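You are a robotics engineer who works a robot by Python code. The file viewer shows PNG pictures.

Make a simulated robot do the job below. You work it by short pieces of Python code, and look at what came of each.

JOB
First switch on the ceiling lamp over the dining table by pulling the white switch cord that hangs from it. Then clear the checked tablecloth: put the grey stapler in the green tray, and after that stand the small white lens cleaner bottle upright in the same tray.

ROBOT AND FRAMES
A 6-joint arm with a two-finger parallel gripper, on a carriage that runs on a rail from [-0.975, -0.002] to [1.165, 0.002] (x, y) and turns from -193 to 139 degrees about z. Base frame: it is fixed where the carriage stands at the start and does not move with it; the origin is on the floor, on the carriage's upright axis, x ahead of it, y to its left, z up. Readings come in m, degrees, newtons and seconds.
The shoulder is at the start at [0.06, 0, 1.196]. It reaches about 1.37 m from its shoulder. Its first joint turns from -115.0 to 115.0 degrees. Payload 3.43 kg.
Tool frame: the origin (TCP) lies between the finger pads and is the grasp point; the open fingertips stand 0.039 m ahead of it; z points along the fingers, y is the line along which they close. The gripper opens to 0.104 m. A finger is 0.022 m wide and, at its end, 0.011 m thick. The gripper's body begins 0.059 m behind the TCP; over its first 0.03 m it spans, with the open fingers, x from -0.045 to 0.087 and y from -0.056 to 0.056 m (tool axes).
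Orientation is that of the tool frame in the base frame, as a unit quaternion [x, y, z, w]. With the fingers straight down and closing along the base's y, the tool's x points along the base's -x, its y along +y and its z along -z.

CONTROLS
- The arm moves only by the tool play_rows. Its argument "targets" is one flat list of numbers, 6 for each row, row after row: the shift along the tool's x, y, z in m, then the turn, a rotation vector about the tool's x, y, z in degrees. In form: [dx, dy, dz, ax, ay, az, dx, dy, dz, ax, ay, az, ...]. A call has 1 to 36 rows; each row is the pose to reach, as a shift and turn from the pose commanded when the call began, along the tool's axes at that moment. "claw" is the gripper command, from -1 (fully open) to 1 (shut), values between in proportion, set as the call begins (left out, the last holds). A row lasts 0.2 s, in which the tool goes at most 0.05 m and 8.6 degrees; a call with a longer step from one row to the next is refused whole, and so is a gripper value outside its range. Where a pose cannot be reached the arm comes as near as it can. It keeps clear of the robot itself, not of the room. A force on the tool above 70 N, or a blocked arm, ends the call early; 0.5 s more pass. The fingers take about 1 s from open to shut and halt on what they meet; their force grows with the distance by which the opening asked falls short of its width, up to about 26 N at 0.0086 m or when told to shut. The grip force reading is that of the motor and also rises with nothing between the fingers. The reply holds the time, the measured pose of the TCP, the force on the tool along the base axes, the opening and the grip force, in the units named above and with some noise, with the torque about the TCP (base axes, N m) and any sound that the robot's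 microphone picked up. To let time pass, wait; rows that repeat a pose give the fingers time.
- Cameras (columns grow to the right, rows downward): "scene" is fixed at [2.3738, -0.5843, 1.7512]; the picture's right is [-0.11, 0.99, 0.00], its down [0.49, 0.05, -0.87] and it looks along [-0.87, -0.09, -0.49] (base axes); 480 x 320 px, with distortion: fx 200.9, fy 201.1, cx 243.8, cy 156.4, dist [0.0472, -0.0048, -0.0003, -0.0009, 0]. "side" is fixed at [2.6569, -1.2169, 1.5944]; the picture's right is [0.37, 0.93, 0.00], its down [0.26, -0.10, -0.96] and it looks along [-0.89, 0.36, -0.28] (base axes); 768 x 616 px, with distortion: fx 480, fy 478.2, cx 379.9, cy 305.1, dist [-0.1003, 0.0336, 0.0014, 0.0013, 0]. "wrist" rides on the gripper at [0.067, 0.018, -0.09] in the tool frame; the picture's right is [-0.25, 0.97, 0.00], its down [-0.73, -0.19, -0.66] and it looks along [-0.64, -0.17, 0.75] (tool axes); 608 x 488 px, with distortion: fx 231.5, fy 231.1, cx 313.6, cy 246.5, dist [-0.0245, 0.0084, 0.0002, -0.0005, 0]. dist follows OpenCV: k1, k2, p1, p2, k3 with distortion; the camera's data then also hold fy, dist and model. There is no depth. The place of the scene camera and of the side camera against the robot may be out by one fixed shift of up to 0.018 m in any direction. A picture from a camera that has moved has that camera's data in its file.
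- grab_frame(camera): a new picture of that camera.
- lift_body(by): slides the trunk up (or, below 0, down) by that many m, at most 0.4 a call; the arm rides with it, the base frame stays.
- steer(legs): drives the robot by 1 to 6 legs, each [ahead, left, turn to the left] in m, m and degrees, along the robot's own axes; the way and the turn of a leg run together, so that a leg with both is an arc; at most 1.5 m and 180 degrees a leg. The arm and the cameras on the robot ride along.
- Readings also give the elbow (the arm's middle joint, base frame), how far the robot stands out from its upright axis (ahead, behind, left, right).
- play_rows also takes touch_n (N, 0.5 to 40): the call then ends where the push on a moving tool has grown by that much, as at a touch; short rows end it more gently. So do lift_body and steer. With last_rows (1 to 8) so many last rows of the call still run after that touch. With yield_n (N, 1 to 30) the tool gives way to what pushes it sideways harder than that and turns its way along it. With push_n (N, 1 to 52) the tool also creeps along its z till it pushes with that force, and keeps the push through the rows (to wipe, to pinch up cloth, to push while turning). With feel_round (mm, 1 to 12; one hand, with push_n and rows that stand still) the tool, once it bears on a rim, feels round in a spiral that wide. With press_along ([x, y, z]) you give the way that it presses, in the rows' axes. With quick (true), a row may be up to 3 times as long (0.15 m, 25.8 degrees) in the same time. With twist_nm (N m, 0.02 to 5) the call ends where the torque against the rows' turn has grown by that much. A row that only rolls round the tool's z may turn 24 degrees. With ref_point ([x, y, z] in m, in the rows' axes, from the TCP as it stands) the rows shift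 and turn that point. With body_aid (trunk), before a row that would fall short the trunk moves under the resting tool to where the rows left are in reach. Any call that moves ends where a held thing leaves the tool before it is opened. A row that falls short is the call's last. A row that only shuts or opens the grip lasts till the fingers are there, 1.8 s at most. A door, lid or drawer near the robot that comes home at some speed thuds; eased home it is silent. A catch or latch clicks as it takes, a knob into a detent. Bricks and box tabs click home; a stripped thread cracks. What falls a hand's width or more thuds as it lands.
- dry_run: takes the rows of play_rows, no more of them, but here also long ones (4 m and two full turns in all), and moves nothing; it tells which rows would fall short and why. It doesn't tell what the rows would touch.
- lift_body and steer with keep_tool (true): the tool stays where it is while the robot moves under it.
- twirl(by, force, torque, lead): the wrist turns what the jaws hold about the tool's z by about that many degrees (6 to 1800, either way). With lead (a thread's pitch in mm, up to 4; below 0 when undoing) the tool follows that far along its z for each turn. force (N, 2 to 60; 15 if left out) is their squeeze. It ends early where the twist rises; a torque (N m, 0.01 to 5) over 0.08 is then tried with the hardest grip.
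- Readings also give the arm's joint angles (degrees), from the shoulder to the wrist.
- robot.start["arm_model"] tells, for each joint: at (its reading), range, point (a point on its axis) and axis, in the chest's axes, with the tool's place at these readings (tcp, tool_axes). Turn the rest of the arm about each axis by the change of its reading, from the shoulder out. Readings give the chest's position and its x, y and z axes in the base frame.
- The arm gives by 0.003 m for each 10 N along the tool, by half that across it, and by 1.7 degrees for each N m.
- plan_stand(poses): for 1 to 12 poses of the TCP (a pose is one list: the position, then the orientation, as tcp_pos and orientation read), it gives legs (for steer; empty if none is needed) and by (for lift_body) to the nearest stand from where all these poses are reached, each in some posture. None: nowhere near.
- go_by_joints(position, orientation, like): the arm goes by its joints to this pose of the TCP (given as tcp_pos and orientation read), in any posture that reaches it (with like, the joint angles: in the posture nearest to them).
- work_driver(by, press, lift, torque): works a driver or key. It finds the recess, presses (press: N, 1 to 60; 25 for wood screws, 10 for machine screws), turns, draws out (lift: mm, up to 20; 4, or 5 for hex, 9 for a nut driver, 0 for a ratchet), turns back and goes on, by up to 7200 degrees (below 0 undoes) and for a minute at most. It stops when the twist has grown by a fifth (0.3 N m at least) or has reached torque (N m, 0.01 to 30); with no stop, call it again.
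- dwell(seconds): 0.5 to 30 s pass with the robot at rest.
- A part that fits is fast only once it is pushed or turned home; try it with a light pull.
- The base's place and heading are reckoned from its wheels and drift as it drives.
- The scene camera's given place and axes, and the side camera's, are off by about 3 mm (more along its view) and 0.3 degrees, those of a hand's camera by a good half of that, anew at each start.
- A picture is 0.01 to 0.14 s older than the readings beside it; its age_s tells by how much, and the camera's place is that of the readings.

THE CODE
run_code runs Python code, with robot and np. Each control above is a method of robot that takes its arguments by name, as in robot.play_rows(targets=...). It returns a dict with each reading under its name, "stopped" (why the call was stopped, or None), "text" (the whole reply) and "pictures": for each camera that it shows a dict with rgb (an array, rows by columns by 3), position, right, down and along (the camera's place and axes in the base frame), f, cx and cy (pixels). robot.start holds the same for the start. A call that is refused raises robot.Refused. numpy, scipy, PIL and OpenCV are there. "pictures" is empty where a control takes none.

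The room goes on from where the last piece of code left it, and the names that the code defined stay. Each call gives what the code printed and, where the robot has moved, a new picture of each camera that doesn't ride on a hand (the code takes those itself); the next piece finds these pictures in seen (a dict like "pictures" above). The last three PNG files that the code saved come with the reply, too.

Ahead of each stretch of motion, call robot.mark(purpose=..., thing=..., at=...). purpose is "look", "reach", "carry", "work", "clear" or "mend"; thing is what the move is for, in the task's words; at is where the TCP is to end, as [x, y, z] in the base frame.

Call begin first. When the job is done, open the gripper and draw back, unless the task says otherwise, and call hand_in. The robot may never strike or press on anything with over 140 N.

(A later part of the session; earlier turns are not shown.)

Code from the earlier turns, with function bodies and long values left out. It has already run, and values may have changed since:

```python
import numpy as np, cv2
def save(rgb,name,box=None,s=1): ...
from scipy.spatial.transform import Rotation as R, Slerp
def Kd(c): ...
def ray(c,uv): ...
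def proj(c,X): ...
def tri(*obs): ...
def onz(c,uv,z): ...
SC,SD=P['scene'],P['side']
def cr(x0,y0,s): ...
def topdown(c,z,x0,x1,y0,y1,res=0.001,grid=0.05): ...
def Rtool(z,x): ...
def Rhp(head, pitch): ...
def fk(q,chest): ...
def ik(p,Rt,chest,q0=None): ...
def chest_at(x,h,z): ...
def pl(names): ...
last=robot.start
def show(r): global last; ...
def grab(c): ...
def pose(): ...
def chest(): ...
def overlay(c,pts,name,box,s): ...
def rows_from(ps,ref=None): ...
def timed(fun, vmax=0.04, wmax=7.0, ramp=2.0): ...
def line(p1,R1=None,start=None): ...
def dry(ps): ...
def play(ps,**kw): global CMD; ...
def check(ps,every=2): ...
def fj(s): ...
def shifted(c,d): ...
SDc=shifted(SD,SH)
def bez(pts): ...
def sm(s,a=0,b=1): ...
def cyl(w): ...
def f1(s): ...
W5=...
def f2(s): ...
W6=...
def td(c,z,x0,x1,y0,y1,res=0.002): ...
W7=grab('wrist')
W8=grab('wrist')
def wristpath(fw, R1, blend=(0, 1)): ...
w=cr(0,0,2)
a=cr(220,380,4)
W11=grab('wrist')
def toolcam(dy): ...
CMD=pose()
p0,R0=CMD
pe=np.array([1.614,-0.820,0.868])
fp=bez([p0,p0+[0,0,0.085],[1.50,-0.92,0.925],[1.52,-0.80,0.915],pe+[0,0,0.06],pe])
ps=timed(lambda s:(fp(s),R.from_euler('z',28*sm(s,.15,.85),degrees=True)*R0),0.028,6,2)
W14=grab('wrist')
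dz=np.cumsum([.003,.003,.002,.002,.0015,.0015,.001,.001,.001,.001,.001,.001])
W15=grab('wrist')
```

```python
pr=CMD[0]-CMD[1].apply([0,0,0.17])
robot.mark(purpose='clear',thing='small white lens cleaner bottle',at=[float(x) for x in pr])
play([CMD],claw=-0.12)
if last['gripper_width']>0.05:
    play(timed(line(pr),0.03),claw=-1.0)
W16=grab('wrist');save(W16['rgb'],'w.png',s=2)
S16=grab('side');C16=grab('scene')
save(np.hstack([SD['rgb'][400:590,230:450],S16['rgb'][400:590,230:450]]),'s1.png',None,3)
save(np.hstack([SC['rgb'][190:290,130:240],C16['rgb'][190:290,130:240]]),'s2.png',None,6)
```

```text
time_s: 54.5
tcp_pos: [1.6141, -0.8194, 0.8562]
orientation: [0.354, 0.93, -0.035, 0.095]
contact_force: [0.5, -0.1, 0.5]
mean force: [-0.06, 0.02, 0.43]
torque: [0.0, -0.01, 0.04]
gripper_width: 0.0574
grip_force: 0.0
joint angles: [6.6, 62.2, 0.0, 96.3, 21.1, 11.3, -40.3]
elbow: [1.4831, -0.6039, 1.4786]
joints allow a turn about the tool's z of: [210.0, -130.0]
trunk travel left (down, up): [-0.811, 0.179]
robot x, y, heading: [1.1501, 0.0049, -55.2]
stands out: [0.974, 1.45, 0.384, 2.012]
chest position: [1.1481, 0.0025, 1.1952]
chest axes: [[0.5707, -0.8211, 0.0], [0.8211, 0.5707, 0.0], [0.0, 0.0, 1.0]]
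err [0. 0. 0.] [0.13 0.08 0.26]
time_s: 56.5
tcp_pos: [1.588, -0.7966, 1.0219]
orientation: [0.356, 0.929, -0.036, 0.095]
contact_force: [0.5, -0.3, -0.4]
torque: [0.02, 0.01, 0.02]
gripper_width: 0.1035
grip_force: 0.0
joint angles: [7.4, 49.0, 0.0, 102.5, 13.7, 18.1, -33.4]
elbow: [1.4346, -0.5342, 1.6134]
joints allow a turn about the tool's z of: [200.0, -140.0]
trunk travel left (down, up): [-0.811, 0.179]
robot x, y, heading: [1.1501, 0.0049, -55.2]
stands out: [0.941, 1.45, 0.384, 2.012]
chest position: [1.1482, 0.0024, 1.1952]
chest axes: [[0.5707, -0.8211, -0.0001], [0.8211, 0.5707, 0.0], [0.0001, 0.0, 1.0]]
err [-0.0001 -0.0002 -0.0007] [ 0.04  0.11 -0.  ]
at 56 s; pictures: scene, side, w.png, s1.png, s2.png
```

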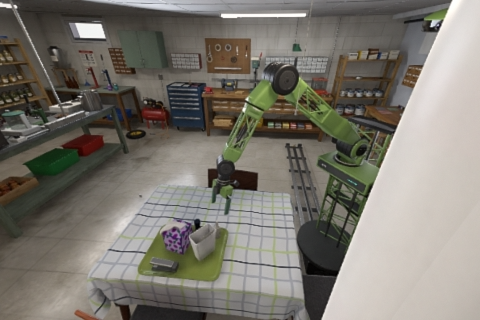

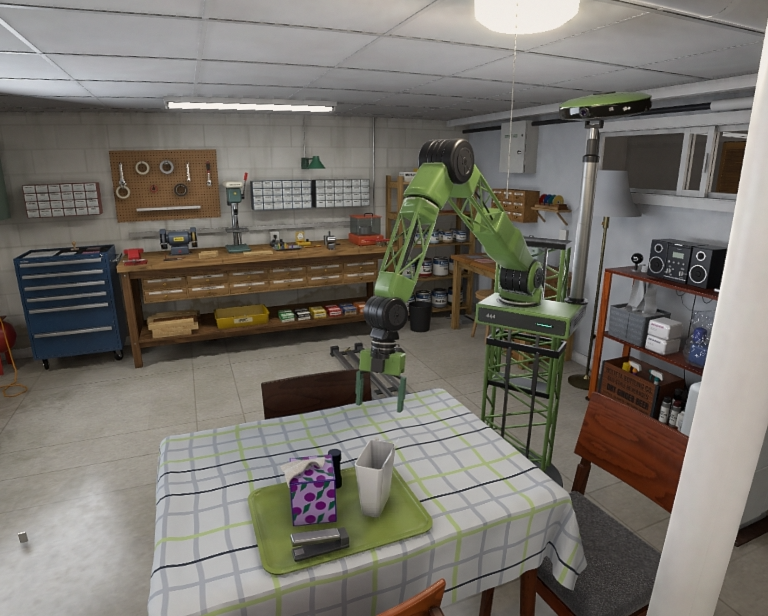

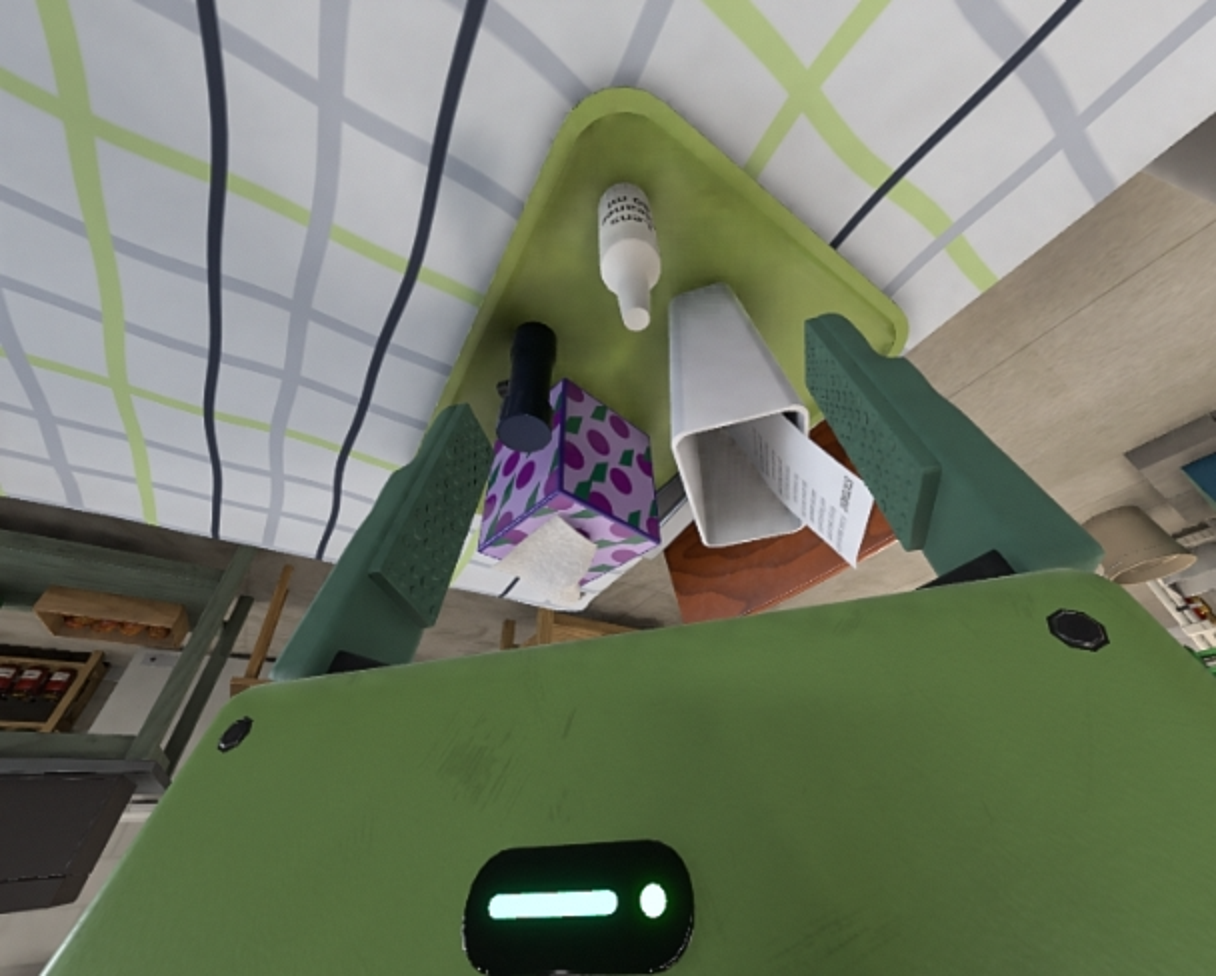

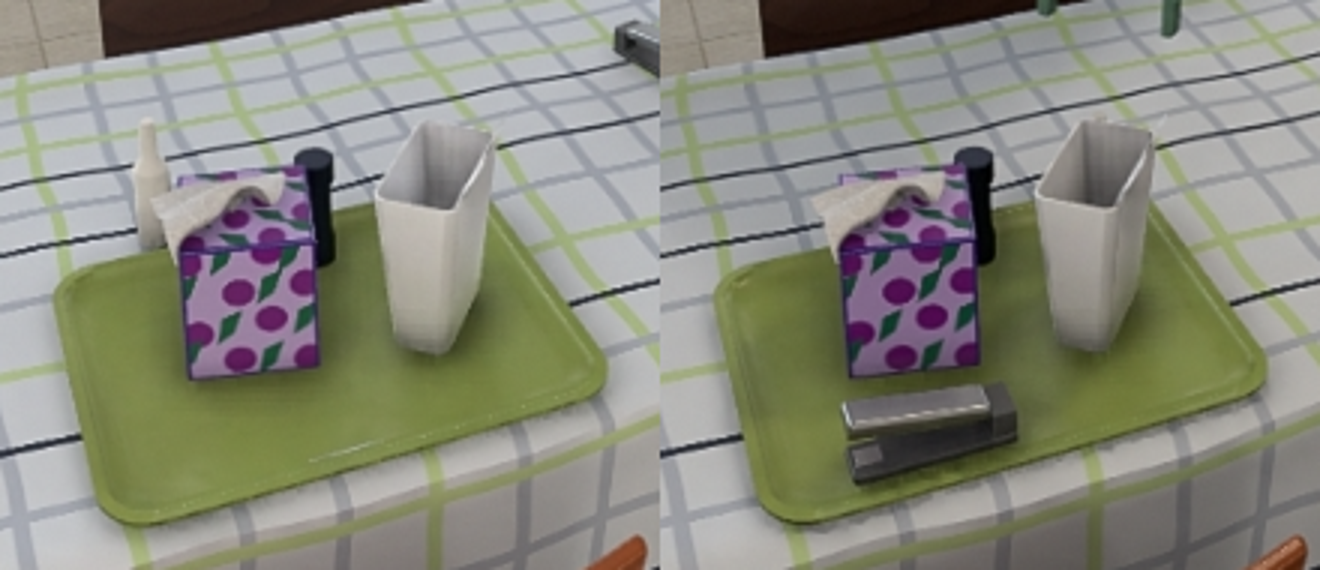

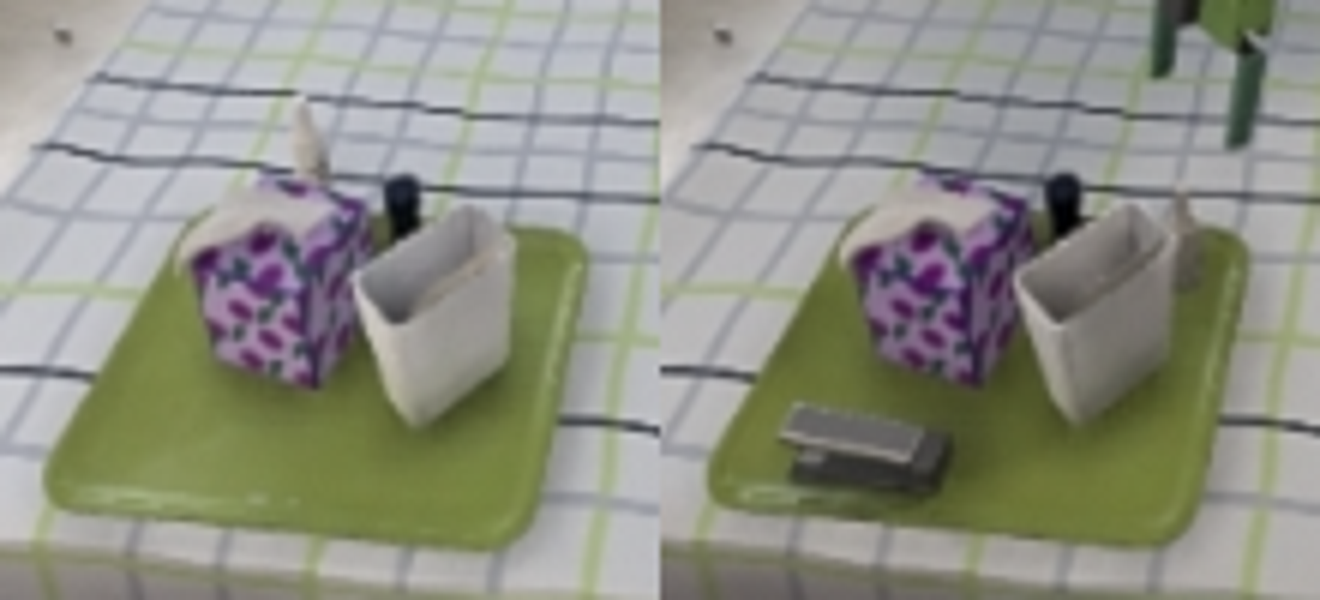

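Request:
hand_in()

```text
Handed in.
```

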